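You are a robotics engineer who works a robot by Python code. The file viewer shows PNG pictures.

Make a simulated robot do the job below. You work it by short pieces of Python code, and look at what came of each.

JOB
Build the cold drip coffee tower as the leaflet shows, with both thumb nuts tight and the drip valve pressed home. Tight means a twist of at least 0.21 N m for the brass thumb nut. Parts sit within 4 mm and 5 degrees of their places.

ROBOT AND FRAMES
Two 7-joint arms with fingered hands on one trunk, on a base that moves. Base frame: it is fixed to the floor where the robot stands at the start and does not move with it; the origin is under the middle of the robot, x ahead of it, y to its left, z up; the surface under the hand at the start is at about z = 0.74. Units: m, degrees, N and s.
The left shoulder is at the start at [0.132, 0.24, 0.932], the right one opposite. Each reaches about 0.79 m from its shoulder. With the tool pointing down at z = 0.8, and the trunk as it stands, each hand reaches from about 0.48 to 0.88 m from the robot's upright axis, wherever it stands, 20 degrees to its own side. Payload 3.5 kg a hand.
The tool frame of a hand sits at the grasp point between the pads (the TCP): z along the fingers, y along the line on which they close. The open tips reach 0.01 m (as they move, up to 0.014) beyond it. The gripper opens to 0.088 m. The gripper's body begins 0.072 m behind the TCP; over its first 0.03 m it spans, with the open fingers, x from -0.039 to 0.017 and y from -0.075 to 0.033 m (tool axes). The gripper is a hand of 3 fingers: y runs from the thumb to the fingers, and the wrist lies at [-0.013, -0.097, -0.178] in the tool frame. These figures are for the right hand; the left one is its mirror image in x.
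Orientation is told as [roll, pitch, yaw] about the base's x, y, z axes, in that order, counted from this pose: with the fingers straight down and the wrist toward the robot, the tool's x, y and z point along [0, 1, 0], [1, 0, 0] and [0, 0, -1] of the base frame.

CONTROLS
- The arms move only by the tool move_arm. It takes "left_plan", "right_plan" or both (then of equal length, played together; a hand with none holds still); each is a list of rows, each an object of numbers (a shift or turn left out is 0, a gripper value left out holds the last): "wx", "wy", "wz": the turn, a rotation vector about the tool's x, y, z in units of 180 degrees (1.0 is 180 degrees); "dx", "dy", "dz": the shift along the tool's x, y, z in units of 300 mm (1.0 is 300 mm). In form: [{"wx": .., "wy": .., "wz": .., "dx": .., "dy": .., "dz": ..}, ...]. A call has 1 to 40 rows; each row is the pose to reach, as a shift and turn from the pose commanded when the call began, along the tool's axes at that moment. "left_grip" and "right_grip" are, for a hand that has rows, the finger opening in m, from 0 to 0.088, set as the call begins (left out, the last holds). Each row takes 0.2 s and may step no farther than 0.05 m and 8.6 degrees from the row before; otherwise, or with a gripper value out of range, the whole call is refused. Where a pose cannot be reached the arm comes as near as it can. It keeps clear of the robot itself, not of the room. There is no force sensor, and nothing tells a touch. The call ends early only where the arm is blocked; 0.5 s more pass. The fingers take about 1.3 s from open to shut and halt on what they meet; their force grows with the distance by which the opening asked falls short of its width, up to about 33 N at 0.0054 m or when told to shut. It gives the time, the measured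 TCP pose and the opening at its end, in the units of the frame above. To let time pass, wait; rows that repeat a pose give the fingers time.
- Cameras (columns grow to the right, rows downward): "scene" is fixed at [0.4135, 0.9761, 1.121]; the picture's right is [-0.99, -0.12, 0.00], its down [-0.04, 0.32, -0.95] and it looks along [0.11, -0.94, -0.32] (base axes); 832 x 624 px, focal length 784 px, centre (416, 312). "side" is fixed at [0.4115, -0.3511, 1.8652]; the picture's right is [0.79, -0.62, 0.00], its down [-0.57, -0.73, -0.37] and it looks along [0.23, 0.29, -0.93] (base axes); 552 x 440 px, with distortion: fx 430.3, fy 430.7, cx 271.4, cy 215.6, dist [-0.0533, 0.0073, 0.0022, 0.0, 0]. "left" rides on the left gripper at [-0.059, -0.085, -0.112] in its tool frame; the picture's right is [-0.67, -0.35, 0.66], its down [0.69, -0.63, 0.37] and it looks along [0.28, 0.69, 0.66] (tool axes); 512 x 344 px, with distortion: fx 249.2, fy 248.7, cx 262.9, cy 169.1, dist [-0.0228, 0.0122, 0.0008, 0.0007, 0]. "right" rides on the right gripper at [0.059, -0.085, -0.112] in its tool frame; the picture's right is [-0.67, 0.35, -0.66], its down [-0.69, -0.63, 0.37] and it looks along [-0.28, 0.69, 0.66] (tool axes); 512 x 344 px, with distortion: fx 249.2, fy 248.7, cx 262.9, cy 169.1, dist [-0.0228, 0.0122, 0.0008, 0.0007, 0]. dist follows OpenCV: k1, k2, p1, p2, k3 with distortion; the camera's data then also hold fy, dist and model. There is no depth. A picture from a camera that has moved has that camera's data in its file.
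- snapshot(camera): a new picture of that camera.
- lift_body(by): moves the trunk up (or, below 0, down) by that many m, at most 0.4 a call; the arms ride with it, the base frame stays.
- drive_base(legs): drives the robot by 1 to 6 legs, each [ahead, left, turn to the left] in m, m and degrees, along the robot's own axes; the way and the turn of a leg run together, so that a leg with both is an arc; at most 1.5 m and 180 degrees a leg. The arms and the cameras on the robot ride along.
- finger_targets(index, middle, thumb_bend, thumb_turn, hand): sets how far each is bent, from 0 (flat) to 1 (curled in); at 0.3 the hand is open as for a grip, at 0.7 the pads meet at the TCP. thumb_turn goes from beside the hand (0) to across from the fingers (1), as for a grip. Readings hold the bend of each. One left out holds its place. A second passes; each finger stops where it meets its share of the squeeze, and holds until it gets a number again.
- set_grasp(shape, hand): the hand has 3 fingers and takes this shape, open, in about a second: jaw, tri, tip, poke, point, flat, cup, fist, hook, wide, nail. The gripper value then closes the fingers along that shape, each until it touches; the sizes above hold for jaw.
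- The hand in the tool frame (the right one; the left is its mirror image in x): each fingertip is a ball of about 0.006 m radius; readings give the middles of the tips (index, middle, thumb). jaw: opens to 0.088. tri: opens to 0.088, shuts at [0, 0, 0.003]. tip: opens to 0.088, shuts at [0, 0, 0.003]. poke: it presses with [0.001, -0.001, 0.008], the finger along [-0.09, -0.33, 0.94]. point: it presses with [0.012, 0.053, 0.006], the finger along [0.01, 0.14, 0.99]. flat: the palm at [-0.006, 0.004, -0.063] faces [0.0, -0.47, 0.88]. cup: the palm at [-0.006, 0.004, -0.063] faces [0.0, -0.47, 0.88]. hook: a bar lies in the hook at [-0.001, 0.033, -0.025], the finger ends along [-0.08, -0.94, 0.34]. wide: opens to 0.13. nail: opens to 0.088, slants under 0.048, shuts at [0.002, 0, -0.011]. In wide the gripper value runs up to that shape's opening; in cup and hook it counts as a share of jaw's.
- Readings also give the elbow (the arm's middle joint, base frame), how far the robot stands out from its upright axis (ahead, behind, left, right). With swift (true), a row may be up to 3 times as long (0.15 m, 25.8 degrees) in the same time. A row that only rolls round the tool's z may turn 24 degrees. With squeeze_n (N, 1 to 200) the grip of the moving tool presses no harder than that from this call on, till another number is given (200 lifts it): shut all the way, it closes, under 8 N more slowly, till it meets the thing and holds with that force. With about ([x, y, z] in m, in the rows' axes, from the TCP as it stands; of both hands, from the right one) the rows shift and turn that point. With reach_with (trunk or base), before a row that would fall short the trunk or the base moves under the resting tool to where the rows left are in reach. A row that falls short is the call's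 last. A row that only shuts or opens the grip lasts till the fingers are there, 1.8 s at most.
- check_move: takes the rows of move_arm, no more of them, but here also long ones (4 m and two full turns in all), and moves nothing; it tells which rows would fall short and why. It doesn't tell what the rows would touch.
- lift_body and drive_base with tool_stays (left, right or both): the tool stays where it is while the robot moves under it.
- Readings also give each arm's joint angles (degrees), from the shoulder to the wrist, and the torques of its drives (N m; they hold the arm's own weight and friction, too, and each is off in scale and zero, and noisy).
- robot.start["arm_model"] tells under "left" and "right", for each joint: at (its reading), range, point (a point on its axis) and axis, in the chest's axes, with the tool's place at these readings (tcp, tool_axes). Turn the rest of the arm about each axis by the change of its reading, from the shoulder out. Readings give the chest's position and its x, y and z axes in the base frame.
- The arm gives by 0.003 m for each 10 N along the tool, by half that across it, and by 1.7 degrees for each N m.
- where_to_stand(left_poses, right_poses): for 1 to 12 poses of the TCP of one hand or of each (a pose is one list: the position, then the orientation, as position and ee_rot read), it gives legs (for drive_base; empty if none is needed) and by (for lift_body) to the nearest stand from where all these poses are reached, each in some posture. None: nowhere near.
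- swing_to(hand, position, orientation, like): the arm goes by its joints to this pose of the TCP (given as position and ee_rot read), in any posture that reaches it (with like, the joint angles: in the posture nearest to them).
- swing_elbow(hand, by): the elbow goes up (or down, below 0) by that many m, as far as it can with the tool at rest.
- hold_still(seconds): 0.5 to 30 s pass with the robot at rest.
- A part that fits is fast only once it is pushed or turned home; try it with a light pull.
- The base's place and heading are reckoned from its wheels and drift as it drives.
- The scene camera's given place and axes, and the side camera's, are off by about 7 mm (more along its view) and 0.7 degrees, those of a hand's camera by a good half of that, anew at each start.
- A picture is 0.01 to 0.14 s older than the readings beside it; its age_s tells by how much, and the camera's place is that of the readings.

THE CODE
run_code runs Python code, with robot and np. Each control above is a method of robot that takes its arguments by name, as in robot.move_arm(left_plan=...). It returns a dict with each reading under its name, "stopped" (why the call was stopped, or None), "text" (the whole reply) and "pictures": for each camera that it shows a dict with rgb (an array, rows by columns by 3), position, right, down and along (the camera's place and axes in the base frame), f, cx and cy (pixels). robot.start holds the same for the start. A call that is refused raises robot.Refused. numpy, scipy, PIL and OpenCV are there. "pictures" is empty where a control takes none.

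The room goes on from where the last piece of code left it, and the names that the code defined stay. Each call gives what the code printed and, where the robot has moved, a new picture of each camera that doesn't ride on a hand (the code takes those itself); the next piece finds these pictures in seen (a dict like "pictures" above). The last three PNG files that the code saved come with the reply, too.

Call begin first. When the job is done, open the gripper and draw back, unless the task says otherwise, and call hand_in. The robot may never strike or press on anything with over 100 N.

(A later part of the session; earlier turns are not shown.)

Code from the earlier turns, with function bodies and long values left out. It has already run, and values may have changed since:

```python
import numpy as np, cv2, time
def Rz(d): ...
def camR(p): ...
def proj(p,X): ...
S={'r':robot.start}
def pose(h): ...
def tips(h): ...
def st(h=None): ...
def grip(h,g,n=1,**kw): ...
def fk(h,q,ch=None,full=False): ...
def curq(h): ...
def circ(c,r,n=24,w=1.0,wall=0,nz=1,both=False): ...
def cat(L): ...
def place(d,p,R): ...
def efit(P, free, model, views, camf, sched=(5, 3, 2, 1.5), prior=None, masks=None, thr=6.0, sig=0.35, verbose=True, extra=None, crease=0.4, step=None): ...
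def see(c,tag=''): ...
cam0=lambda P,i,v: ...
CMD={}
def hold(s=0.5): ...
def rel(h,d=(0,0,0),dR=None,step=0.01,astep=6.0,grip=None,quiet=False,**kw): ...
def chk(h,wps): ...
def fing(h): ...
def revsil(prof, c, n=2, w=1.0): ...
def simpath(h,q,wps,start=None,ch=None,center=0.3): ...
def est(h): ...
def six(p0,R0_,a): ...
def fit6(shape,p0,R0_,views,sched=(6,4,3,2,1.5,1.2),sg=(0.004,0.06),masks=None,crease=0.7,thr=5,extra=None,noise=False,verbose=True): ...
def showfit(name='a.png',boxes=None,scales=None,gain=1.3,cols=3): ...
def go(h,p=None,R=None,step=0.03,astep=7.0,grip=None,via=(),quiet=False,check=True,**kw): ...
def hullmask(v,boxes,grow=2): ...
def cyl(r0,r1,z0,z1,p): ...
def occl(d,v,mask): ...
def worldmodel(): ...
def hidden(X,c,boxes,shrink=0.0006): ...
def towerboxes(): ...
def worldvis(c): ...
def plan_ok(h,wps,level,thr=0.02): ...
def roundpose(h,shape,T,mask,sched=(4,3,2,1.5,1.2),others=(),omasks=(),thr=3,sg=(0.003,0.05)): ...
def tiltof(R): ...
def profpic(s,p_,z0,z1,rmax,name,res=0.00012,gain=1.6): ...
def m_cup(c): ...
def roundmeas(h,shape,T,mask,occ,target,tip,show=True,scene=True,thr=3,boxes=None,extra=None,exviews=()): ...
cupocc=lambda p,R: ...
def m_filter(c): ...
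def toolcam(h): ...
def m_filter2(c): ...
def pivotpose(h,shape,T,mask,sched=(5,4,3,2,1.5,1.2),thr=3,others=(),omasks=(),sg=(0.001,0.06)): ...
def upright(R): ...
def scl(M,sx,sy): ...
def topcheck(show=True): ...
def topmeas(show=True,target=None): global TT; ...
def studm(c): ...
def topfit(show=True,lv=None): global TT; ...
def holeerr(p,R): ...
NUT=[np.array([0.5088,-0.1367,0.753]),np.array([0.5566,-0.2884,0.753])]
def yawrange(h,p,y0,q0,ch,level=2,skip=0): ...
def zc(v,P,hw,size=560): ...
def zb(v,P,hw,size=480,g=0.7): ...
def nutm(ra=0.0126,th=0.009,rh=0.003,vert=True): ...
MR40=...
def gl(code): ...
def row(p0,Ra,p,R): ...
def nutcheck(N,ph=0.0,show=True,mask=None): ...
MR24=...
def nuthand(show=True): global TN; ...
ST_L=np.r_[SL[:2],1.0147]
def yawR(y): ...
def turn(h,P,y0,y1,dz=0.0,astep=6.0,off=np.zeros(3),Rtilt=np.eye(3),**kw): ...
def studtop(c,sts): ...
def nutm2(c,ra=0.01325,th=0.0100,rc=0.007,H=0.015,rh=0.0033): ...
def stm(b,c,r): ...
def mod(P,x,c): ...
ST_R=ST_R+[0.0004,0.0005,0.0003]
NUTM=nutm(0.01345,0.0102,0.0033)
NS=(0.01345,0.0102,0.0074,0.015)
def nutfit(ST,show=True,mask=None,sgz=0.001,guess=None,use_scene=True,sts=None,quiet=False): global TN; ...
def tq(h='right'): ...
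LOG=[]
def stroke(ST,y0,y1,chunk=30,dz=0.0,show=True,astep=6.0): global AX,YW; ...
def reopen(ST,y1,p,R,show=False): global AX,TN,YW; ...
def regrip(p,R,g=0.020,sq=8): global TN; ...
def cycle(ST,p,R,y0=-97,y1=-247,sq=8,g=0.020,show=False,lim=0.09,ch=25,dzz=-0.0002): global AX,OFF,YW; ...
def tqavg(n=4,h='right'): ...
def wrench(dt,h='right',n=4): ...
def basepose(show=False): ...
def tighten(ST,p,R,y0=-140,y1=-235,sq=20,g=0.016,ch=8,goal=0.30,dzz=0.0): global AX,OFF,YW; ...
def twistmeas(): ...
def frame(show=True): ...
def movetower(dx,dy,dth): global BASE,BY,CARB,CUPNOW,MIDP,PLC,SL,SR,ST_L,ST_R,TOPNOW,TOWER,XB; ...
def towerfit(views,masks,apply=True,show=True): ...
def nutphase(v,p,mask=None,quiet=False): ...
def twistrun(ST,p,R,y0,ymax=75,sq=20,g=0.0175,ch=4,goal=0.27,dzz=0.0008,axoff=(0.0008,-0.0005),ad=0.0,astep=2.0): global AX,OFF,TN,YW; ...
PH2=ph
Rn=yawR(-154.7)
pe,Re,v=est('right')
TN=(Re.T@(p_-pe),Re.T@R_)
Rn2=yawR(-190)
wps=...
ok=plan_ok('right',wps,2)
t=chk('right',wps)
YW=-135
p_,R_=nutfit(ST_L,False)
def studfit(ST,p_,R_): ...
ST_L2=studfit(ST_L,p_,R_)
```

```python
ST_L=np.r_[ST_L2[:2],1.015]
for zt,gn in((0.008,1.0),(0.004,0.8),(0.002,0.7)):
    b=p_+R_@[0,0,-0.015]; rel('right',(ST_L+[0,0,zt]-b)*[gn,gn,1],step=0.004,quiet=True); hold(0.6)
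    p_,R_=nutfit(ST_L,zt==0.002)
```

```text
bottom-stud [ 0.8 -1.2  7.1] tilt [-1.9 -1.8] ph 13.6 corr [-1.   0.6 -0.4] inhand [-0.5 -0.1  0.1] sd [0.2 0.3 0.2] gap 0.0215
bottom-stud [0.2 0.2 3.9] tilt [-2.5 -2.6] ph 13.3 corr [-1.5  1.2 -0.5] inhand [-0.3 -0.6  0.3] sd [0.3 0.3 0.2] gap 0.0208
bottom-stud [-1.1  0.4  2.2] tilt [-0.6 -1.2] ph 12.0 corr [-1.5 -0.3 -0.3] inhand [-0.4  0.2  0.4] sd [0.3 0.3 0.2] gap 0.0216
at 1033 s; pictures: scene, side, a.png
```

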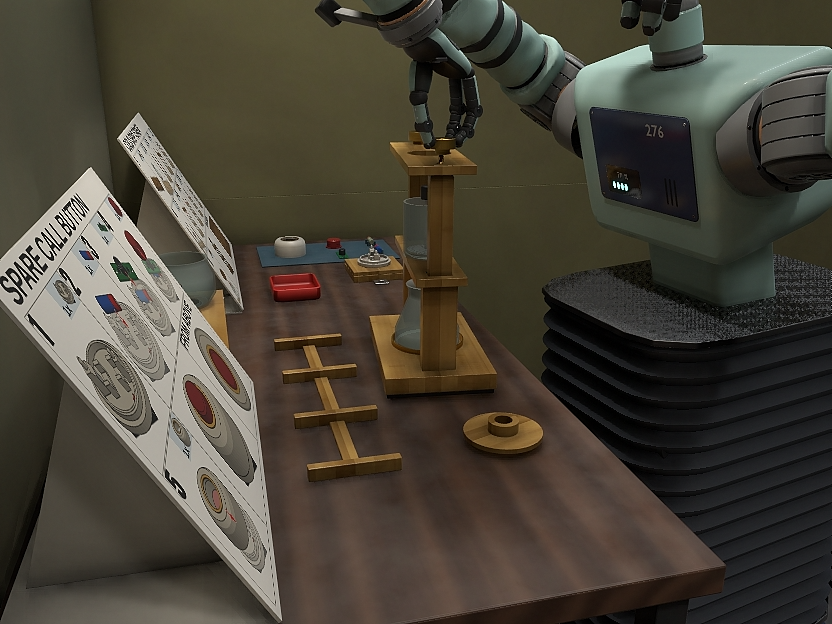

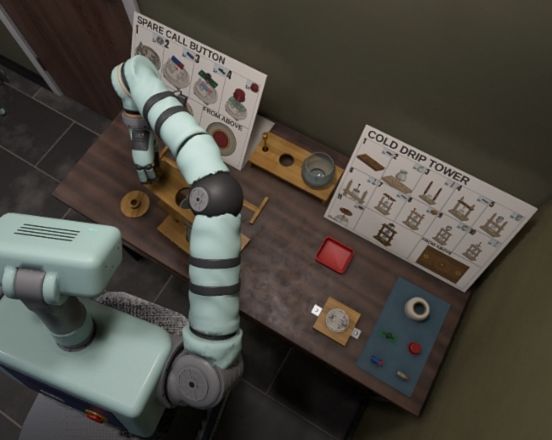

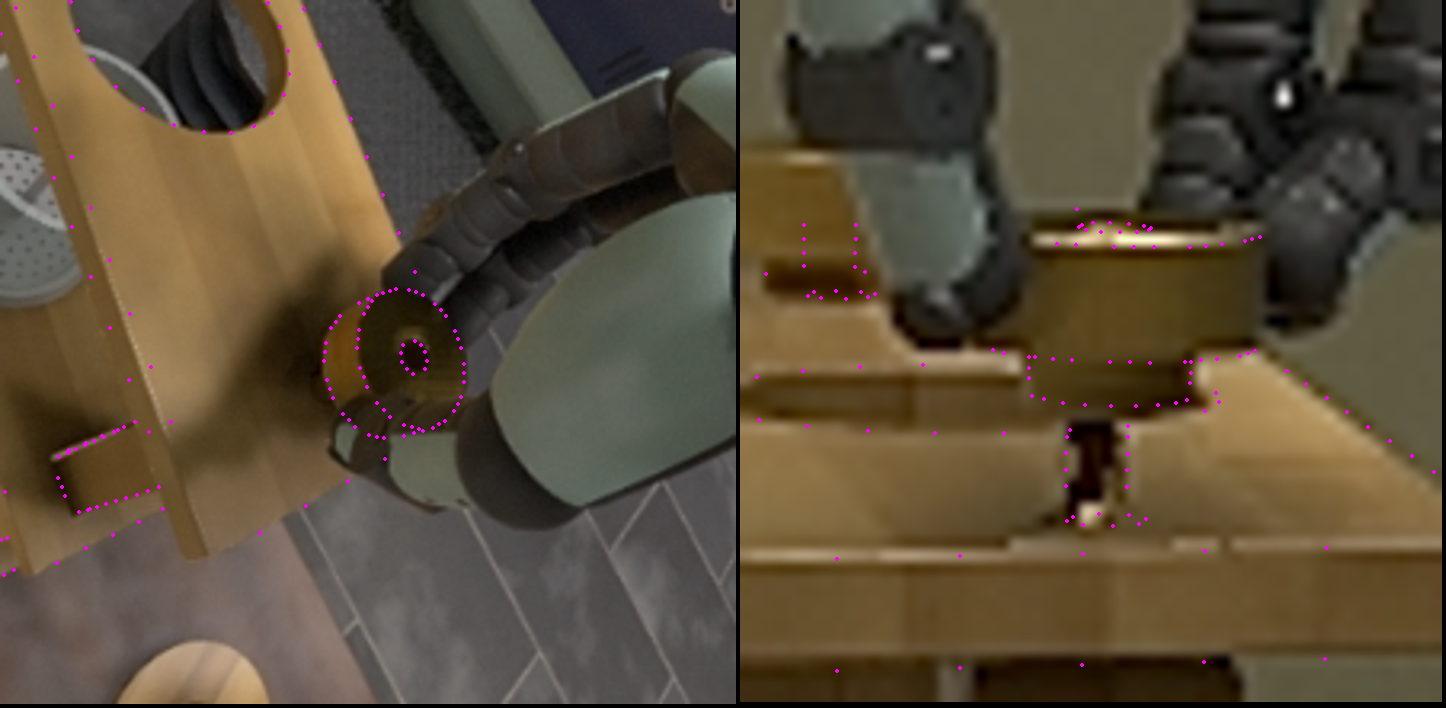

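```python
rel('right',(0.001,-0.0003,-0.001),step=0.002,quiet=True); hold(0.6)
p_,R_=nutfit(ST_L,False)
for k in range(4):
    b=p_+R_@[0,0,-0.015]-ST_L
    if np.linalg.norm(b[:2])>0.0011 and b[2]>-0.0005:
        rel('right',np.r_[-0.6*b[:2],0],step=0.001,quiet=True)
    else: rel('right',np.r_[-0.3*b[:2],-0.0015],step=0.001,quiet=True)
    hold(0.6); p_,R_=nutfit(ST_L,k==3); print(CMD['right'][0],S['pe'][0],tq())
```

```text
bottom-stud [ 0.5 -1.2  0.5] tilt [-2.7 -2. ] ph 12.2 corr [-0.3 -0.2  0.2] inhand [-0.8  0.1  0.9] sd [0.3 0.3 0.2] gap 0.0223
bottom-stud [ 0.7 -1.2  0.5] tilt [-0.8 -2.8] ph 12.2 corr [-0.4 -0.3  0.2] inhand [-0.4  0.3  1. ] sd [0.2 0.3 0.2] gap 0.0202
[0.4851 0.1472 1.03  ] [0.4834 0.145  1.0313] [14.22  6.69  3.57 -2.36  0.24  0.37  0.06]
bottom-stud [-0.5  0.9  1.2] tilt [-0.7 -1.6] ph 11.5 corr [-0.2 -0.2 -0.9] inhand [-0.5  0.6  1. ] sd [0.2 0.3 0.2] gap 0.0209
[0.4847 0.1479 1.03  ] [0.4825 0.1471 1.0331] [14.12  6.87  3.74 -2.63  0.22  0.37  0.05]
bottom-stud [ 0.5 -0.1 -1.4] tilt [-2.5 -1.2] ph 12.0 corr [-1.  -0.2 -0.3] inhand [-0.4 -0.3  0.9] sd [0.2 0.3 0.2] gap 0.0215
[0.4848 0.1476 1.0285] [0.4837 0.146  1.0298] [14.11  6.47  3.81 -2.64  0.23  0.39  0.08]
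bottom-stud [ 0.6  0.3 -2.5] tilt [-2.7 -0.9] ph 12.5 corr [ 0.4  0.6 -0.4] inhand [-0.1 -0.3  0.5] sd [0.2 0.3 0.2] gap 0.0215
[0.4847 0.1476 1.027 ] [0.4823 0.146  1.0285] [14.18  6.76  3.7  -2.62  0.2   0.38  0.05]
at 1039 s; pictures: scene, side, a.png
```

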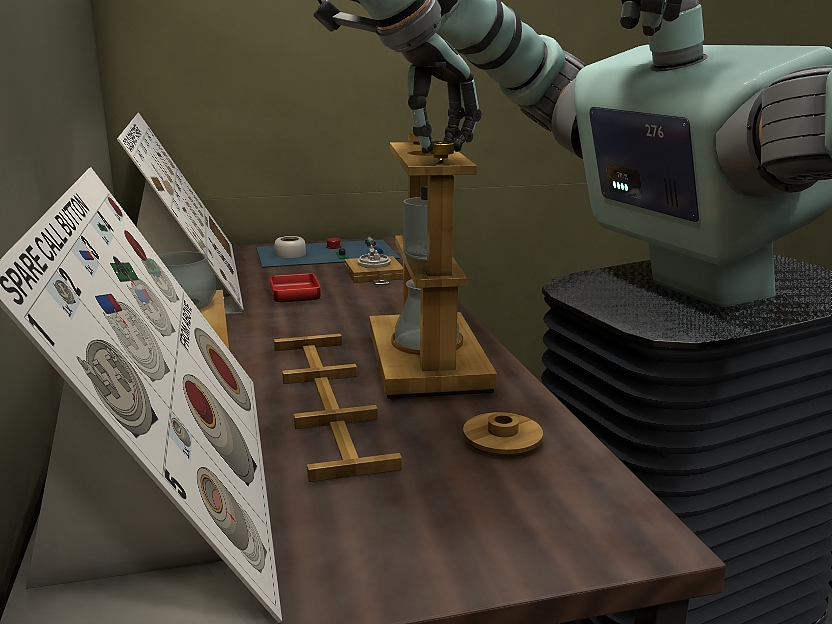

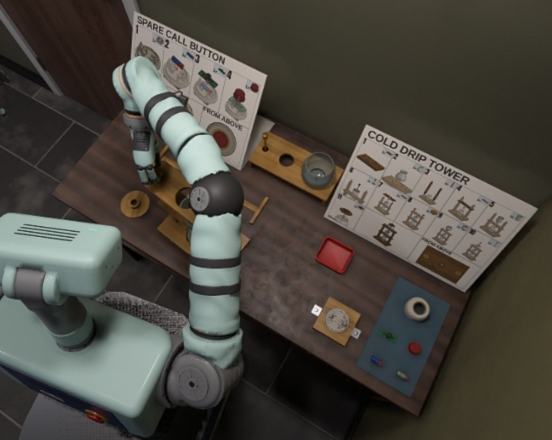

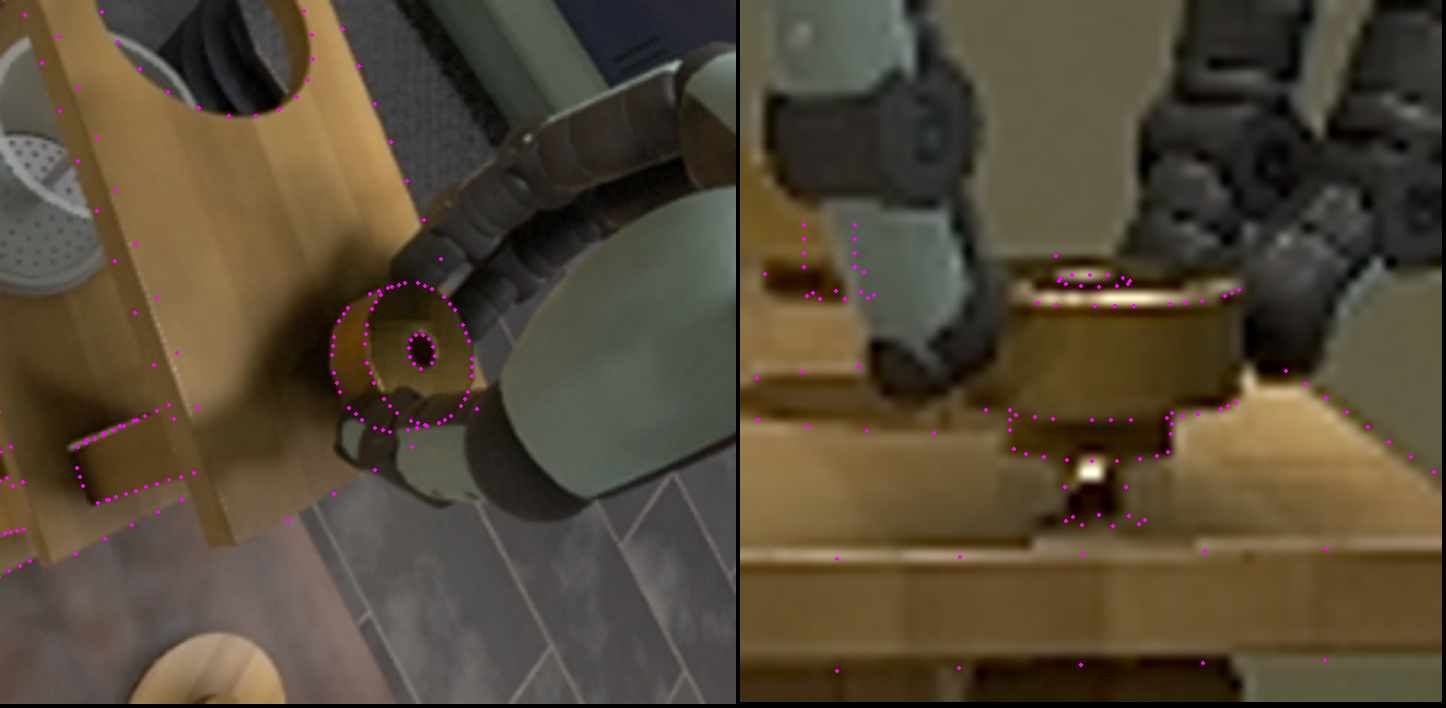

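```python
for k in range(3):
    rel('right',(-0.0003 if k==0 else 0,0,-0.0013),step=0.001,quiet=True); hold(0.6)
    p_,R_=nutfit(ST_L,False); print(CMD['right'][0],S['pe'][0],tq())
b=p_+R_@[0,0,-0.015]-ST_L
OFF=np.r_[TN[0][:2],0]; AX=CMD['right'][0]+yawR(-135)@OFF; print(AX-ST_L)
def freestroke(ST,y0,y1,ch=25,dz=-0.0001,lim=0.09):
    global AX,OFF
    y=y0; T0=tq()
    while y-ch>=y1-10:
        p,R=stroke(ST,y,y-ch,chunk=ch,dz=dz,show=False); y-=ch
        OFF=OFF+0.6*(np.r_[TN[0][:2],0]-OFF); AX=AX-0.3*np.r_[np.clip(LOG[-1][3][:2],-2,2)/1000,0]
        if abs(LOG[-1][2][6]-0.07)>lim: print('torque up'); return p,R,True
        if np.abs(TN[0][:2]).max()>0.0035 or S['r']['right_finger_gap']<0.017: print('slip'); return p,R,True
    return p,R,False
if b[2]<-0.004:
    p_,R_,hit=freestroke(ST_L,-135,-235); print(AX-ST_L)
p_,R_=nutfit(ST_L)
```

```text
bottom-stud [ 0.3 -0.2 -4.4] tilt [-3.1 -1. ] ph 13.9 corr [ 0.2 -0.3  0.6] inhand [-0.3 -0.2  1.2] sd [0.3 0.3 0.2] gap 0.0207
[0.4844 0.1476 1.0257] [0.4825 0.1464 1.0261] [14.93  6.74  3.8  -3.13  0.3   0.51  0.02]
bottom-stud [-0.3 -0.4 -4.7] tilt [-2.6 -0.4] ph 15.7 corr [ 0.4 -0.5  0.1] inhand [-0.6 -0.1  0.2] sd [0.3 0.3 0.2] gap 0.021
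[0.4844 0.1476 1.0244] [0.482  0.1461 1.0254] [13.02  5.78  3.59 -2.06  0.15  0.1   0.07]
bottom-stud [-0.3 -0.5 -4.7] tilt [-2.6 -0.3] ph 14.5 corr [ 0.3 -0.6 -0. ] inhand [-0.5 -0.2 -0. ] sd [0.2 0.3 0.2] gap 0.0206
[0.4844 0.1476 1.0231] [0.482  0.1461 1.0253] [13.7   6.19  3.5  -2.32  0.14  0.21  0.06]
[0.0017 0.0023 0.0081]
-160 nut [-1.1  0.1 -4.1] rel ph 4.6 inh [-0.7 -0.5 -0.3] yawerr 0.11 tq [-1.74  0.31  0.19  0.12] gap 0.0217
-185 nut [-0.8 -0.2 -5.1] rel ph 5.2 inh [-1.  -0.1 -0.2] yawerr 0.22 tq [-1.3   0.22 -0.12  0.04] gap 0.0205
-210 nut [-0.8  0.3 -5. ] rel ph 4.6 inh [-1.   1.2  0.4] yawerr 0.24 tq [-1.74  0.31  0.08  0.04] gap 0.0214
-235 nut [-0.1  0.2 -5.3] rel ph 4.1 inh [-0.9  0.9 -0.5] yawerr 0.25 tq [-2.54  0.24 -0.03  0.06] gap 0.0212
[0.0025 0.0021 0.0077]
bottom-stud [-0.1  0.2 -5.3] tilt [1.5 0.3] ph 9.1 corr [-0.4  0.  -0.8] inhand [-0.8  0.9 -0.5] sd [0.2 0.4 0.2] gap 0.0212
at 1049 s; pictures: scene, side, a.png
```

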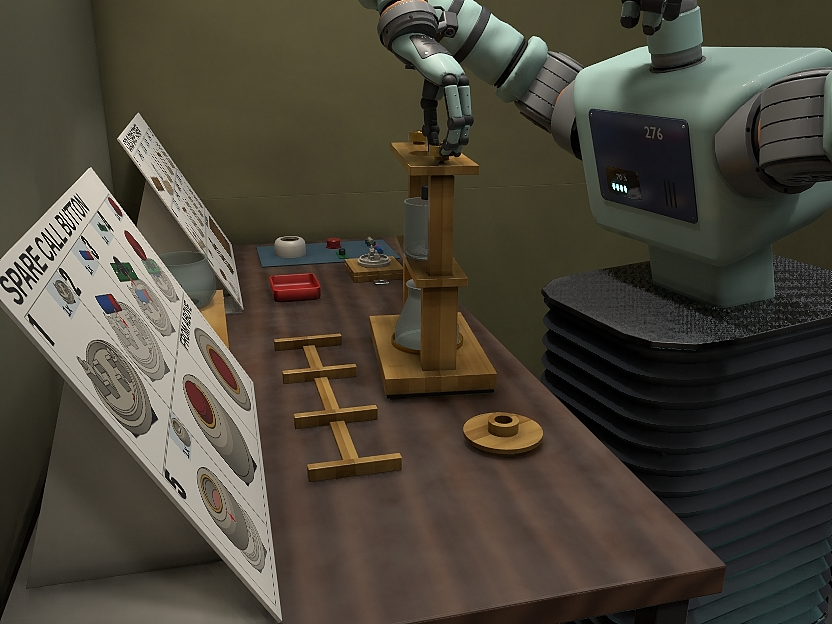

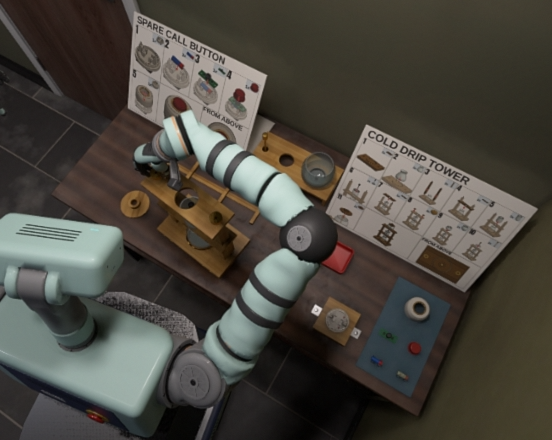

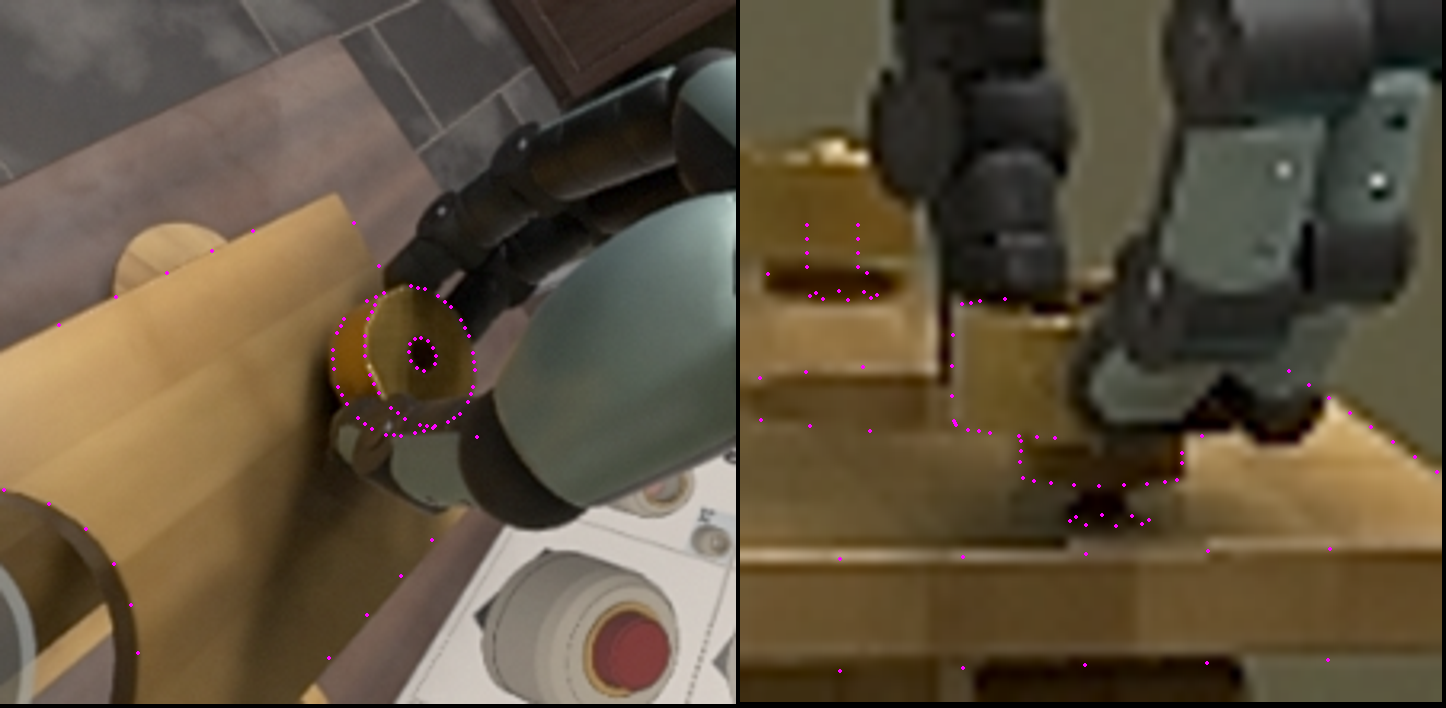

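```python
OFF0=np.array([0.0003,0.0009,0])
def cycle2(ST,p,R,y0=-110,y1=-238,sq=8,g=0.020,ch=26,lim=0.09):
    global AX,YW,OFF
    ph=np.degrees(np.arctan2(R[1,0],R[0,0])); y0=y0+((ph-1.5-y0+15)%30-15)*0.8
    OFF=OFF0.copy()
    p,R,e=reopen(ST,y0,p,R)
    AX=AX+[0,0,0.001]+np.r_[0.4*e[:2],0.7*(e[2]-0.0008)]
    turn('right',AX,y0,y0,off=OFF)
    regrip(p,R,g,sq)
    return freestroke(ST,y0,y1,ch,lim=lim)
TOT=100
for k in range(4):
    n0=len(LOG); p_,R_,hit=cycle2(ST_L,p_,R_); TOT+=26*(len(LOG)-n0); print(np.round((AX-ST_L)*1000,1),TOT)
    if hit: break
p_,R_=nutfit(ST_L)
```

```text
bottom-stud [-0.4 -1.  -5.1] tilt [ 0.5 -1.1] ph 8.0 corr [-0.4  0.5 -0.2] inhand [ 0.1  3.4 -0.1] sd [0.3 0.3 0.2] gap 0.0411
 centre err [-1.1 -2.2  0.1]
-137 nut [-0.3 -0.5 -4.9] rel ph -0.4 inh [ 0.4  1.1 -1.3] yawerr 0.45 tq [-2.56  0.29  0.41  0.08] gap 0.0251
-163 nut [-0.4 -0.8 -5.2] rel ph 1.8 inh [-0.4  1.  -0.5] yawerr 0.2 tq [-2.45  0.32  0.35  0.07] gap 0.0252
-189 nut [-0.3 -0.7 -5.1] rel ph 2.1 inh [ 0.3  1.2 -1.4] yawerr -0.01 tq [-2.82  0.57  0.14  0.06] gap 0.0252
-215 nut [-0.4 -1.3 -5.1] rel ph 4.3 inh [ 1.2 -0.4 -2. ] yawerr 0.34 tq [-2.76  0.49  0.02  0.09] gap 0.0236
-241 nut [-0.2 -1.7 -2.3] rel ph 4.4 inh [ 1.7 -1.4 -3. ] yawerr -0.05 tq [-3.11  0.19 -0.33  0.09] gap 0.0235
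[2.6 2.7 7.8] 230
bottom-stud [ 0.7  0.7 -3.7] tilt [-1.2 -1.9] ph 1.7 corr [ 0.7 -0.   0.3] inhand [0.4 1.7 0.3] sd [0.3 0.4 0.2] gap 0.042
 centre err [-0.3 -0.8 -0.3]
-143 nut [-0.2  0.4 -5.3] rel ph 1.6 inh [ 0.1  0.7 -0.6] yawerr 0.12 tq [-2.11  0.35  0.28  0.04] gap 0.0225
-169 nut [-0.1  0.4 -5.4] rel ph 2.5 inh [-0.4  0.7 -0.5] yawerr 0.45 tq [-1.91  0.34  0.18  0.11] gap 0.0224
-195 nut [-0.1 -1.  -5.7] rel ph 4.0 inh [ 0.5  0.6 -1. ] yawerr 0.16 tq [-1.96  0.41 -0.06  0.05] gap 0.0224
-221 nut [ 0.2 -0.1 -5.7] rel ph 3.2 inh [ 0.9 -0.7 -2.2] yawerr 0.23 tq [-2.65  0.17 -0.06  0.04] gap 0.0223
-247 nut [-0.3  0.5 -5.5] rel ph 2.7 inh [ 0.4  0.4 -1.6] yawerr 0.03 tq [-2.77  0.2  -0.05  0.07] gap 0.0229
[2.6 2.4 7.5] 360
bottom-stud [-0.3 -0.3 -5.9] tilt [-0.6  0. ] ph 25.3 corr [-0.  -1.7 -1.7] inhand [-0.4  1.  -0. ] sd [0.2 0.3 0.2] gap 0.0407
 centre err [-0.7 -0.   0. ]
-124 nut [-0.2  0.4 -5.5] rel ph 5.3 inh [-0.6  0.6 -0. ] yawerr 0.02 tq [-3.54  0.17  0.13  0.07] gap 0.0214
-150 nut [ 0.1 -0.  -5.8] rel ph 6.2 inh [-0.6  1.1 -0.1] yawerr -0.12 tq [-2.19  0.19  0.19  0.06] gap 0.0231
-176 nut [ 0.2 -0.9 -5.9] rel ph 6.0 inh [-0.1  0.6 -0.9] yawerr 0.14 tq [-2.02  0.2   0.09  0.09] gap 0.0223
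-202 nut [ 0.2 -0.9 -6.2] rel ph 8.0 inh [ 0.5 -0.1 -1.3] yawerr 0.35 tq [-2.23  0.16 -0.03  0.02] gap 0.0224
-228 nut [ 0.2  0.5 -6.2] rel ph 4.9 inh [ 0.1 -0.4 -1.7] yawerr -0.03 tq [-2.06  0.2  -0.26  0.08] gap 0.0223
[2.2 2.6 7.5] 490
bottom-stud [-0.4  0.6 -6.2] tilt [-1.2  0.1] ph 16.4 corr [ 0.7 -0.8 -0.9] inhand [0.2 1.9 0.9] sd [0.2 0.3 0.2] gap 0.0417
 centre err [-0.4 -0.9 -0.9]
-132 nut [-0.3  0.  -6. ] rel ph 2.4 inh [ 0.3  1.1 -1.1] yawerr 0.16 tq [-2.84  0.14  0.31  0.09] gap 0.0226
-158 nut [ 0.5  0.1 -5.9] rel ph 2.7 inh [-0.   0.5 -1. ] yawerr 0.02 tq [-2.23  0.15  0.05  0.03] gap 0.0226
-184 nut [-0.4  0.1 -6.2] rel ph 2.7 inh [ 0.5  0.7 -1.2] yawerr 0.17 tq [-2.19  0.48  0.16  0.05] gap 0.0226
-210 nut [ 0.3 -1.9 -4.5] rel ph 2.8 inh [ 1.5 -1.7 -4. ] yawerr -0.01 tq [-1.98  0.36 -0.06  0.09] gap 0.0225
-236 nut [ 0.3 -2.8 -3.5] rel ph 3.7 inh [ 2.8 -3.3 -4.9] yawerr -0.09 tq [-2.36  0.15 -0.51  0.11] gap 0.0225
[1.9 3.4 6.8] 620
bottom-stud [ 0.3 -2.8 -3. ] tilt [-2.1  0.2] ph 7.0 corr [ 0.5  0.3 -0.5] inhand [ 2.4 -3.1 -4.5] sd [0.2 0.5 0.5] gap 0.0225
at 1121 s; pictures: scene, side, a.png
```

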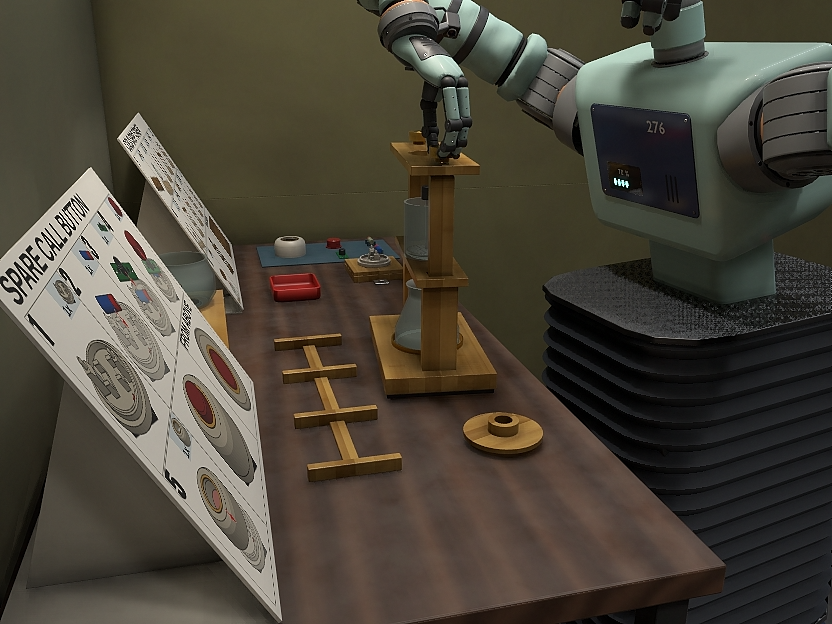

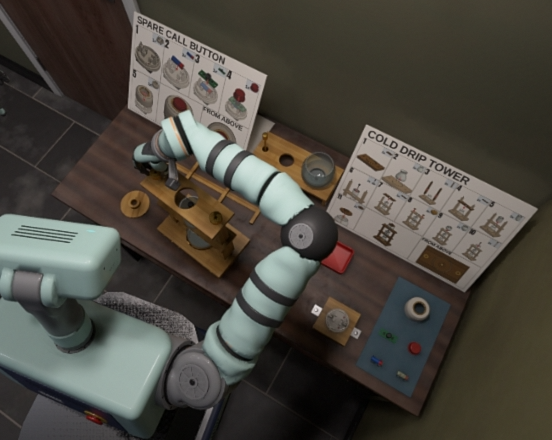

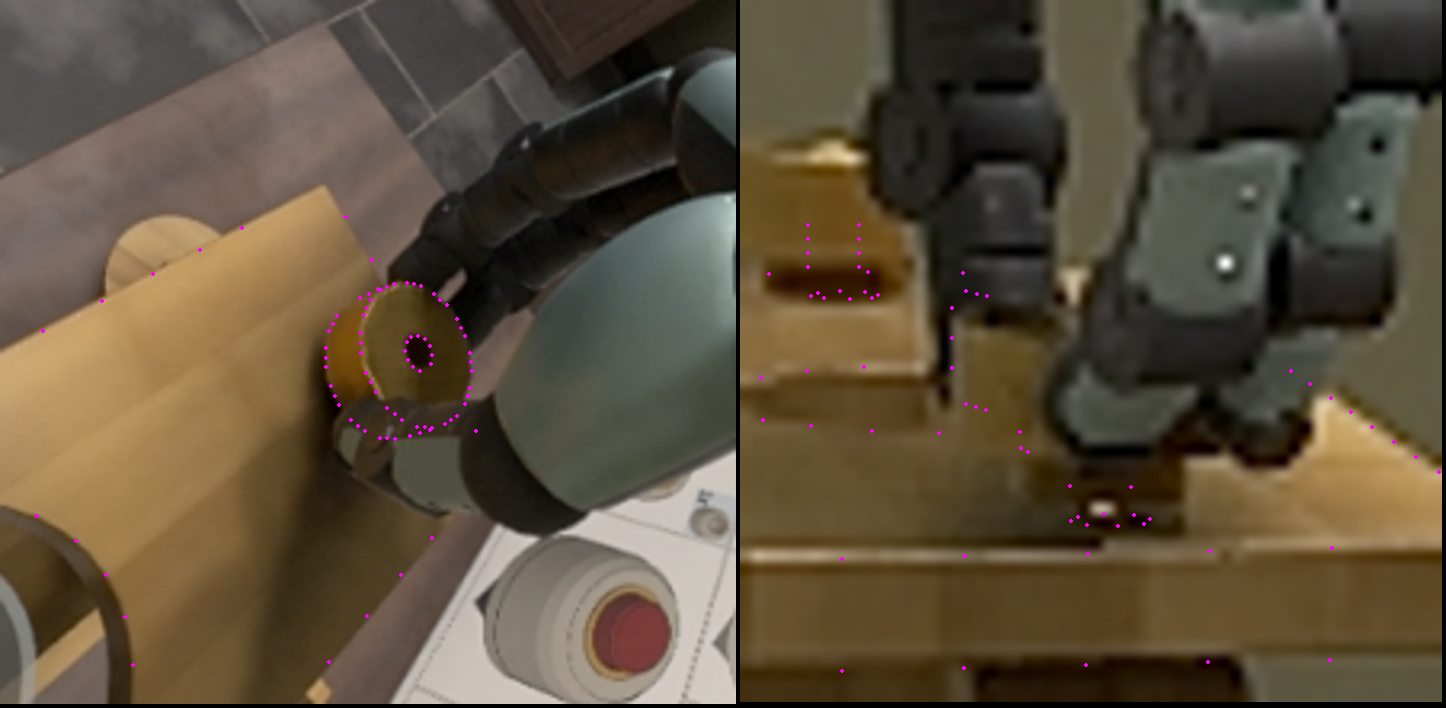

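```python
ZN=None
def nutfit(ST,show=True,mask=None,sgz=0.001,guess=None,use_scene=True,sts=None,quiet=False):
    global TN
    mask=MR24 if mask is None else mask
    pe,Re,v=est('right'); s=see('scene')
    g0=(pe+Re@TN[0],Re@TN[1]) if guess is None else guess
    sg=[0.002,0.002,0.0007,0.04,0.04,0.15]; sa=0.04
    if ZN is not None:
        c=np.array(v['position']); gp=c+(g0[0]-c)*(ZN-c[2])/(g0[0][2]-c[2]) if guess is None else np.r_[g0[0][:2],ZN]
        g0=(gp,Rz(np.degrees(np.arctan2(g0[1][1,0],g0[1][0,0])))); sg=[0.002,0.002,0.0001,0.008,0.008,0.15]; sgz=0.0003; sa=0.008
    p0,R0_=fit6(NUTM,*g0,[v],masks=[mask],sched=(4,3,2,1.5),sg=sg,verbose=False,thr=3)
    vs_=[v,s]; PP=dict(a=np.zeros(6)); fr=dict(a=[0.002,0.002,sgz,sa,sa,0.1]); D={}
    tp=tips('right')
    for i,x in enumerate(vs_):
        PP[f'n#{i}']=np.zeros(6); fr[f'n#{i}']=[0.0012]*3+[0.002]*3 if i==0 else [0.0005]*6
        d=worldvis(x['position'])
        if ZN is None: d=cat([d,studtop(x['position'],[ST_L])])
        D[id(x)]=occl(d,x,hullmask(x,[cyl(0.014,0.014,0,-0.0102,p0),cyl(0.0075,0.0075,0,-0.015,p0)],2)|hullmask(x,[cyl(0.014,0.014,0,-0.015,np.r_[ST_R[:2],1.021])],2))
    def mod(P,x,c):
        p,R=six(p0,R0_,P['a']); d=place(nutm2(R.T@(c-p),*NS),p,R)
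        if x['h']=='scene':
            w_=np.ones(len(d['X']))*float(use_scene)
            for t_ in tp:
                ray=d['X']-c; L=np.linalg.norm(ray,axis=1); ray=ray/L[:,None]
                for tt in (t_,t_+[0,0,0.007]):
                    al=ray@(tt-c); dist=np.linalg.norm(tt-c-ray*al[:,None],axis=1); w_*=~((dist<0.011)&(al<L+0.008))
            d['w']=d['w']*w_
        return cat([d,D[id(x)]])
    Q,sd,M=efit(PP,fr,mod,vs_,cam0,sched=(3,2.5,2,1.5,1.2),masks=[mask,None],verbose=False,crease=0.6,thr=3); S['fit']=dict(Q=Q,sd=sd,mod=mod,views=vs_)
    p,R=six(p0,R0_,Q['a']); corr=camR(v)@Q['n#0'][:3]; S['corr']=corr; S['pe']=(pe,Re)
    if guess is None: TN=(Re.T@(p-corr-pe),Re.T@R)
    b=p+R@[0,0,-0.015]
    if not quiet: print('bottom-stud',np.round((b-ST)*1000,1),'tilt',tiltof(R),'ph',np.round(np.degrees(np.arctan2(R[1,0],R[0,0]))%30,1),'corr',np.round(corr*1000,1),'inhand',np.round(Re.T@(p-corr-pe)*1000,1),'gap',S['r']['right_finger_gap'])
    if show:
        u=proj(s,ST)[0]; w=proj(v,p)[0]; showfit(boxes=[(w[0]-130,w[1]-110,w[0]+100,w[1]+110),(u[0]-30,u[1]-35,u[0]+30,u[1]+25)],scales=[3.2,11.7],cols=2)
    return p,R
zn=lambda: 1.030+max(-0.0090,-0.0047-TOT/360*0.001)
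ZN=zn(); p_,R_=nutfit(ST_L,False); AX=np.r_[ST_L[:2]+[0.002,0.0022],AX[2]]
for k in range(4):
    n0=len(LOG); ZN=zn()-0.0001; p_,R_,hit=cycle2(ST_L,np.r_[ST_L[:2],ZN],R_); TOT+=26*(len(LOG)-n0); print(np.round((AX-ST_L)*1000,1),TOT)
    if hit: break
ZN=zn(); p_,R_=nutfit(ST_L)
```

```text
bottom-stud [-0.   0.7 -6.5] tilt [ 0.1 -0. ] ph 8.6 corr [ 0.3  0.4 -0.9] inhand [ 1.1 -0.6 -1.4] gap 0.0225
bottom-stud [-0.4  0.4 -6.6] tilt [-0. -0.] ph 10.0 corr [-0.4 -0.9 -1.2] inhand [ 0.8  0.8 -0.2] gap 0.0417
 centre err [ 0.5 -0.1  0.2]
-138 nut [-0.4  0.3 -6.6] rel ph 2.7 inh [-0.3  0.6 -0.1] yawerr -0.09 tq [-2.95  0.33  0.6   0.07] gap 0.0204
-164 nut [-0.   0.1 -6.6] rel ph 6.0 inh [-0.1 -0.  -0.4] yawerr 0.28 tq [-2.14  0.51  0.32  0.13] gap 0.0216
-190 nut [-0.2 -0.6 -6.7] rel ph 8.3 inh [-0.3  0.4 -0.3] yawerr 0.37 tq [-2.23  0.5   0.24  0.06] gap 0.0199
-216 nut [ 0.9 -1.5 -6.7] rel ph 5.5 inh [ 0.4 -1.4 -1. ] yawerr 0.22 tq [-2.4   0.2  -0.12  0.04] gap 0.0196
-242 nut [-0.8  1.3 -6.6] rel ph 5.1 inh [ 0.3 -0.4 -0.1] yawerr 0.29 tq [-2.54  0.17 -0.16  0.1 ] gap 0.0207
[2.4 2.3 6.8] 750
bottom-stud [-0.5  0.6 -7. ] tilt [-0.2  0. ] ph 3.7 corr [ 0.3 -0.4 -1.2] inhand [0.6 0.4 1. ] gap 0.0414
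 centre err [ 0.5  0.3 -1. ]
-143 nut [-0.3  0.8 -7. ] rel ph 2.7 inh [ 0.5  0.4 -0.5] yawerr -0.17 tq [-2.54  0.27  0.3   0.04] gap 0.0242
-169 nut [-0.4  0.3 -7. ] rel ph 3.8 inh [-0.   0.8 -0.3] yawerr 0.21 tq [-2.16  0.1   0.07  0.01] gap 0.0243
-195 nut [-0.1  0.1 -7. ] rel ph 2.3 inh [ 0.7  0.7 -0.9] yawerr 0.11 tq [-1.41  0.16 -0.17  0.01] gap 0.0231
-221 nut [-0.1 -0.3 -6.9] rel ph 2.7 inh [ 1.1 -0.8 -2.2] yawerr 0.05 tq [-1.73  0.29 -0.2   0.05] gap 0.0237
-247 nut [-0.5  0.9 -6.9] rel ph 3.9 inh [ 0.6  0.7 -1.1] yawerr 0.2 tq [-3.03  0.24 -0.35  0.1 ] gap 0.0237
[3.  1.9 6.1] 880
bottom-stud [-0.5  0.8 -7.2] tilt [-0.2 -0.3] ph 27.6 corr [ 0.6  0.3 -0.4] inhand [-0.4  1.6  1.4] gap 0.0407
 centre err [-0.9 -0.3 -1.4]
-147 nut [-0.4  0.7 -7.3] rel ph 1.7 inh [-1.   0.3 -1.3] yawerr 0.42 tq [-2.37  0.25  0.48  0.07] gap 0.0217
-173 nut [-0.1 -0.6 -7.4] rel ph 2.6 inh [-1.1  0.5 -1.5] yawerr 0.03 tq [-1.48  0.18 -0.07  0.07] gap 0.0216
-199 nut [-0.3 -1.6 -7.4] rel ph 3.9 inh [-0.2 -0.2 -2.1] yawerr -0.01 tq [-1.92  0.47  0.04  0.09] gap 0.0216
-225 nut [-0.  -0.5 -7.3] rel ph 4.2 inh [-0.  -0.4 -2.3] yawerr 0.1 tq [-1.87  0.28 -0.07  0.16] gap 0.0215
[2.9 2.4 5.1] 984
bottom-stud [-0.6 -0.7 -7.5] tilt [-0.2  0.1] ph 18.2 corr [ 0.7 -0.8 -1. ] inhand [ 0.5  2.  -0.5] gap 0.0398
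 centre err [-0.1 -1.1  0.5]
-130 nut [-0.6  0.5 -7.5] rel ph 0.1 inh [-0.1  0.3  0.2] yawerr 0.01 tq [-2.7   0.19  0.2   0.07] gap 0.0216
-156 nut [ 0.4 -0.1 -7.4] rel ph 3.8 inh [-0.2 -0.1  0.2] yawerr 0.3 tq [-1.86  0.13  0.13  0.07] gap 0.0215
-182 nut [ 0.  -1.5 -7.6] rel ph 8.4 inh [ 0.1 -0.7 -0.7] yawerr 0.23 tq [-1.68  0.28  0.31  0.07] gap 0.0213
-208 nut [-0.2 -1.8 -7.6] rel ph 3.6 inh [ 0.8 -1.4 -1.4] yawerr 0.12 tq [-2.1   0.42 -0.14  0.08] gap 0.0235
-234 nut [-0.4  1.  -7.7] rel ph 2.9 inh [ 0.6 -0.3 -0.8] yawerr 0.11 tq [-2.72  0.27 -0.46  0.11] gap 0.0238
[3.1 2.5 5.4] 1114
bottom-stud [-0.4  1.1 -7.9] tilt [ 0.3 -0. ] ph 9.1 corr [ 0.7 -0.5 -0.8] inhand [ 0.5 -0.1 -0.7] gap 0.0238
at 1191 s; pictures: scene, side, a.png
```

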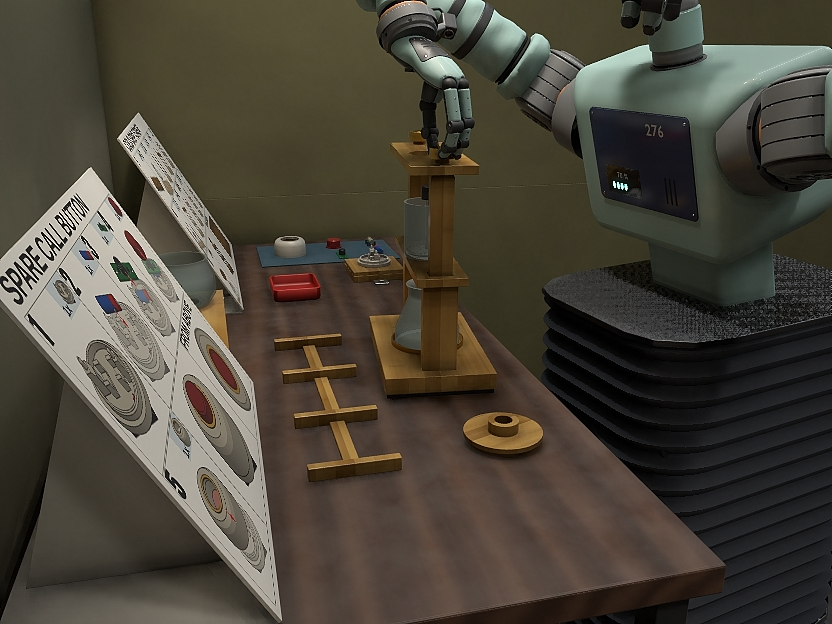

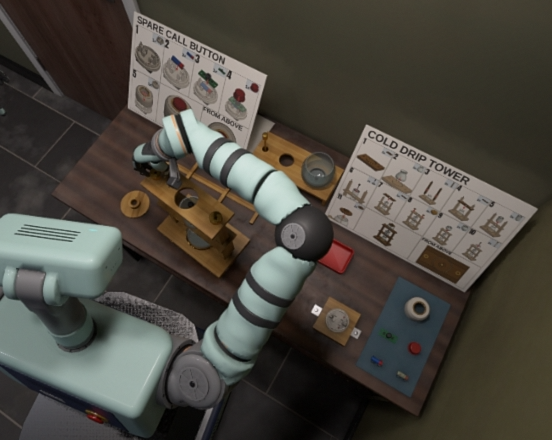

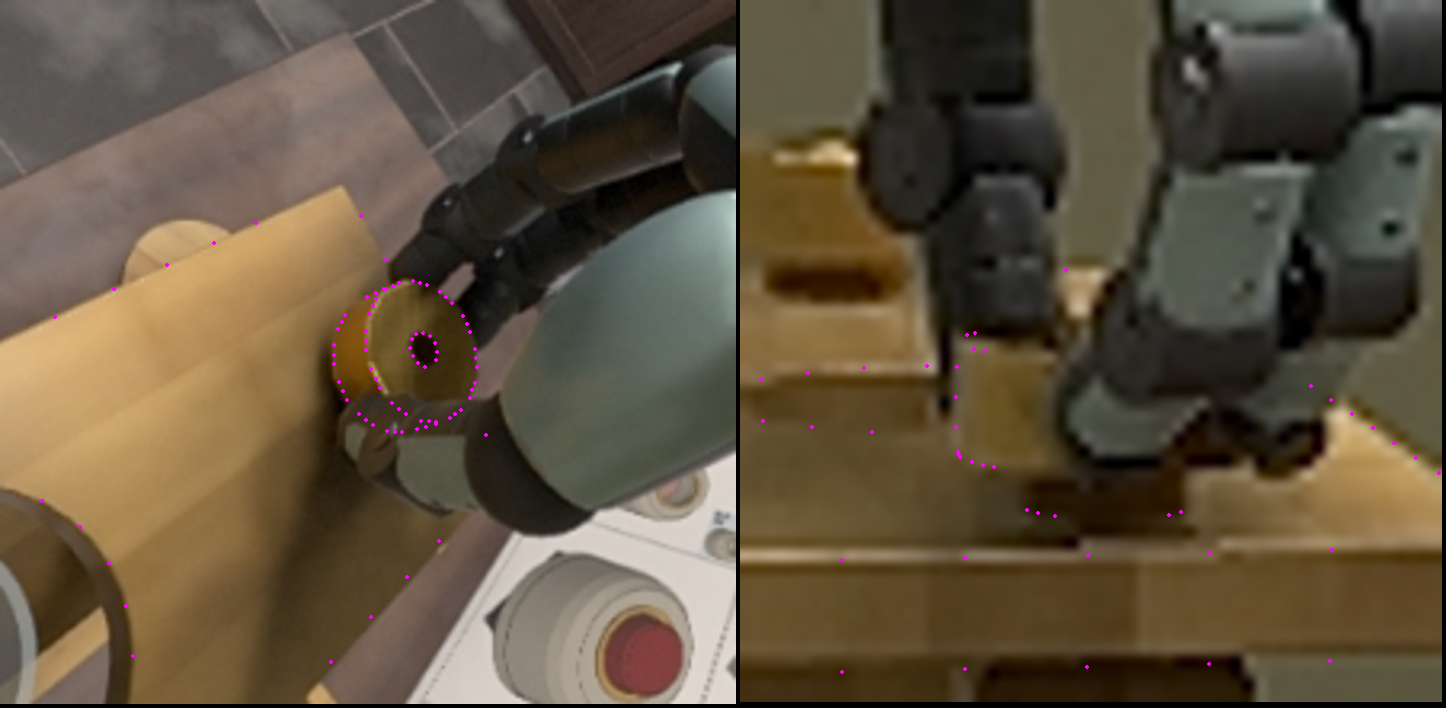

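```python
for k in range(4):
    n0=len(LOG); ZN=zn()-0.0001; p_,R_,hit=cycle2(ST_L,np.r_[ST_L[:2],ZN],R_,sq=10,g=0.0195,ch=18,y1=-232); TOT+=18*(len(LOG)-n0); print(np.round((AX-ST_L)*1000,1),TOT)
    if hit: break
print(tqavg(3)[:,6]); grip('right',0.042,3); print(tqavg(3)[:,6])
ZN=zn(); p_,R_=nutfit(ST_L,mask=MR40,guess=(np.r_[ST_L[:2],ZN],R_))
```

```text
bottom-stud [-0.6  1.4 -7.9] tilt [ 0.1 -0.1] ph 9.0 corr [-0.1 -1.3 -0.3] inhand [-0.4  0.8  0.1] gap 0.0416
 centre err [-0.6  0.4 -0.1]
-129 nut [-1.1  0.5 -7.9] rel ph -0.6 inh [-0.6  1.6  0.3] yawerr -0.09 tq [-3.01  0.18  0.28  0.09] gap 0.0237
-147 nut [-0.5  0.4 -7.9] rel ph 2.1 inh [-0.8  1.3 -0. ] yawerr 0.11 tq [-2.06  0.16  0.18  0.08] gap 0.0237
-165 nut [-0.3 -0.8 -8. ] rel ph 4.6 inh [-0.7  1.1 -0.1] yawerr -0.09 tq [-1.6   0.28  0.23  0.04] gap 0.0237
-183 nut [-0.2 -0.4 -8. ] rel ph 2.9 inh [-0.6  0.6 -0.4] yawerr -0.06 tq [-1.34  0.38  0.13  0.02] gap 0.0237
-201 nut [-0.3 -1.4 -8.1] rel ph 3.7 inh [ 0.4  0.1 -1.3] yawerr 0.2 tq [-1.49  0.28  0.21  0.08] gap 0.0233
-219 nut [-1.  -0.1 -8. ] rel ph 4.3 inh [ 0.7  0.3 -1.6] yawerr -0.02 tq [-1.81  0.29  0.    0.05] gap 0.0234
-237 nut [-0.8  0.3 -7.8] rel ph 3.3 inh [ 0.8  0.7 -1.3] yawerr 0.19 tq [-1.76  0.06 -0.16  0.06] gap 0.0234
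[4.1 3.  5. ] 1240
bottom-stud [-0.6  0.6 -8.2] tilt [-0. -0.] ph 5.8 corr [-0.  -0.3 -0.9] inhand [-1.2  2.3  0.3] gap 0.0407
 centre err [-1.9 -0.7 -0.3]
-132 nut [-0.8  0.3 -8.2] rel ph -0.5 inh [-0.9  1.1  0.1] yawerr -0.02 tq [-2.57  0.05  0.3   0.08] gap 0.023
-150 nut [-0.1  0.8 -8.3] rel ph 2.7 inh [-0.6  0.7  0.2] yawerr 0.05 tq [-2.66  0.09  0.14  0.04] gap 0.023
-168 nut [ 0.7 -0.2 -8.4] rel ph 4.9 inh [-1.   0.9 -0.5] yawerr 0.37 tq [-1.72  0.26  0.14  0.1 ] gap 0.022
-186 nut [-0.2 -1.  -8.4] rel ph 8.0 inh [-0.8  0.4 -0.7] yawerr 0.26 tq [-1.91  0.29  0.28  0.08] gap 0.022
-204 nut [-0.  -0.7 -8.4] rel ph 7.3 inh [-0.3  0.2 -0.8] yawerr -0.01 tq [-1.66  0.38 -0.05  0.09] gap 0.0221
-222 nut [-0.3  0.4 -8.3] rel ph 3.9 inh [-0.8  0.5 -0.9] yawerr 0.25 tq [-1.75  0.23  0.04  0.09] gap 0.0219
-240 nut [-0.1  0.2 -8.2] rel ph 0.5 inh [-0.7  0.6 -0.8] yawerr 0.03 tq [-2.14  0.08 -0.13  0.09] gap 0.0219
[3.5 2.9 4.5] 1366
bottom-stud [-0.4 -0.1 -8.5] tilt [-0.1 -0.1] ph 2.5 corr [-0.   1.3 -0.3] inhand [0.  3.2 0.6] gap 0.0402
 centre err [-1.4 -1.8 -0.6]
-137 nut [-0.3  0.3 -8.6] rel ph 2.3 inh [-0.4  1.3 -1.1] yawerr 0.12 tq [-2.93  0.21  0.22  0.09] gap 0.0229
-155 nut [ 0.2  0.4 -8.5] rel ph 2.9 inh [-0.7  0.8 -0.2] yawerr 0.01 tq [-1.93  0.36  0.37  0.11] gap 0.0228
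-173 nut [-0.2 -0.3 -8.6] rel ph 1.4 inh [-0.7  1.  -1.1] yawerr 0.22 tq [-1.67  0.48  0.31  0.13] gap 0.0228
-191 nut [-0.3 -0.9 -8.8] rel ph 2.6 inh [-0.7  1.2 -1.5] yawerr 0.16 tq [-1.79  0.19  0.28  0.12] gap 0.0228
-209 nut [ 0.1 -0.9 -8.8] rel ph 2.5 inh [-0.1  0.8 -0.9] yawerr 0.25 tq [-2.31  0.42  0.12  0.1 ] gap 0.0225
-227 nut [-0.5 -1.7 -8.7] rel ph 3.6 inh [ 1.  -0.1 -2.1] yawerr 0.3 tq [-2.1   0.44 -0.04  0.06] gap 0.0221
[3.3 3.  3.9] 1474
bottom-stud [-0.5 -0.8 -8.8] tilt [-0.1  0.2] ph 17.0 corr [ 0.3  0.2 -0.4] inhand [-0.7  3.6  1. ] gap 0.0406
 centre err [-1.7 -2.3 -0.9]
-124 nut [-0.7 -0.8 -8.9] rel ph 6.4 inh [ 0.2  1.5 -1.2] yawerr 0.07 tq [-3.35  0.16  0.22  0.04] gap 0.0234
-142 nut [ 0.  -0.9 -8.8] rel ph 14.5 inh [ 1.1  0.8 -1.1] yawerr 0.36 tq [-2.56  0.12  0.4   0.12] gap 0.022
-160 nut [-0.4 -0.5 -8.9] rel ph -7.8 inh [ 1.4  0.7 -1. ] yawerr 0.41 tq [-1.79  0.29  0.41  0.2 ] gap 0.0216
torque up
[3.  2.8 3.4] 1528
[0.25 0.24 0.27]
[0.07 0.07 0.05]
bottom-stud [-0.3 -0.7 -8.8] tilt [-0.2 -0.1] ph 12.3 corr [ 0.1 -0.8 -0.1] inhand [ 1.3  1.  -1.2] gap 0.0417
at 1259 s; pictures: scene, side, a.png
```

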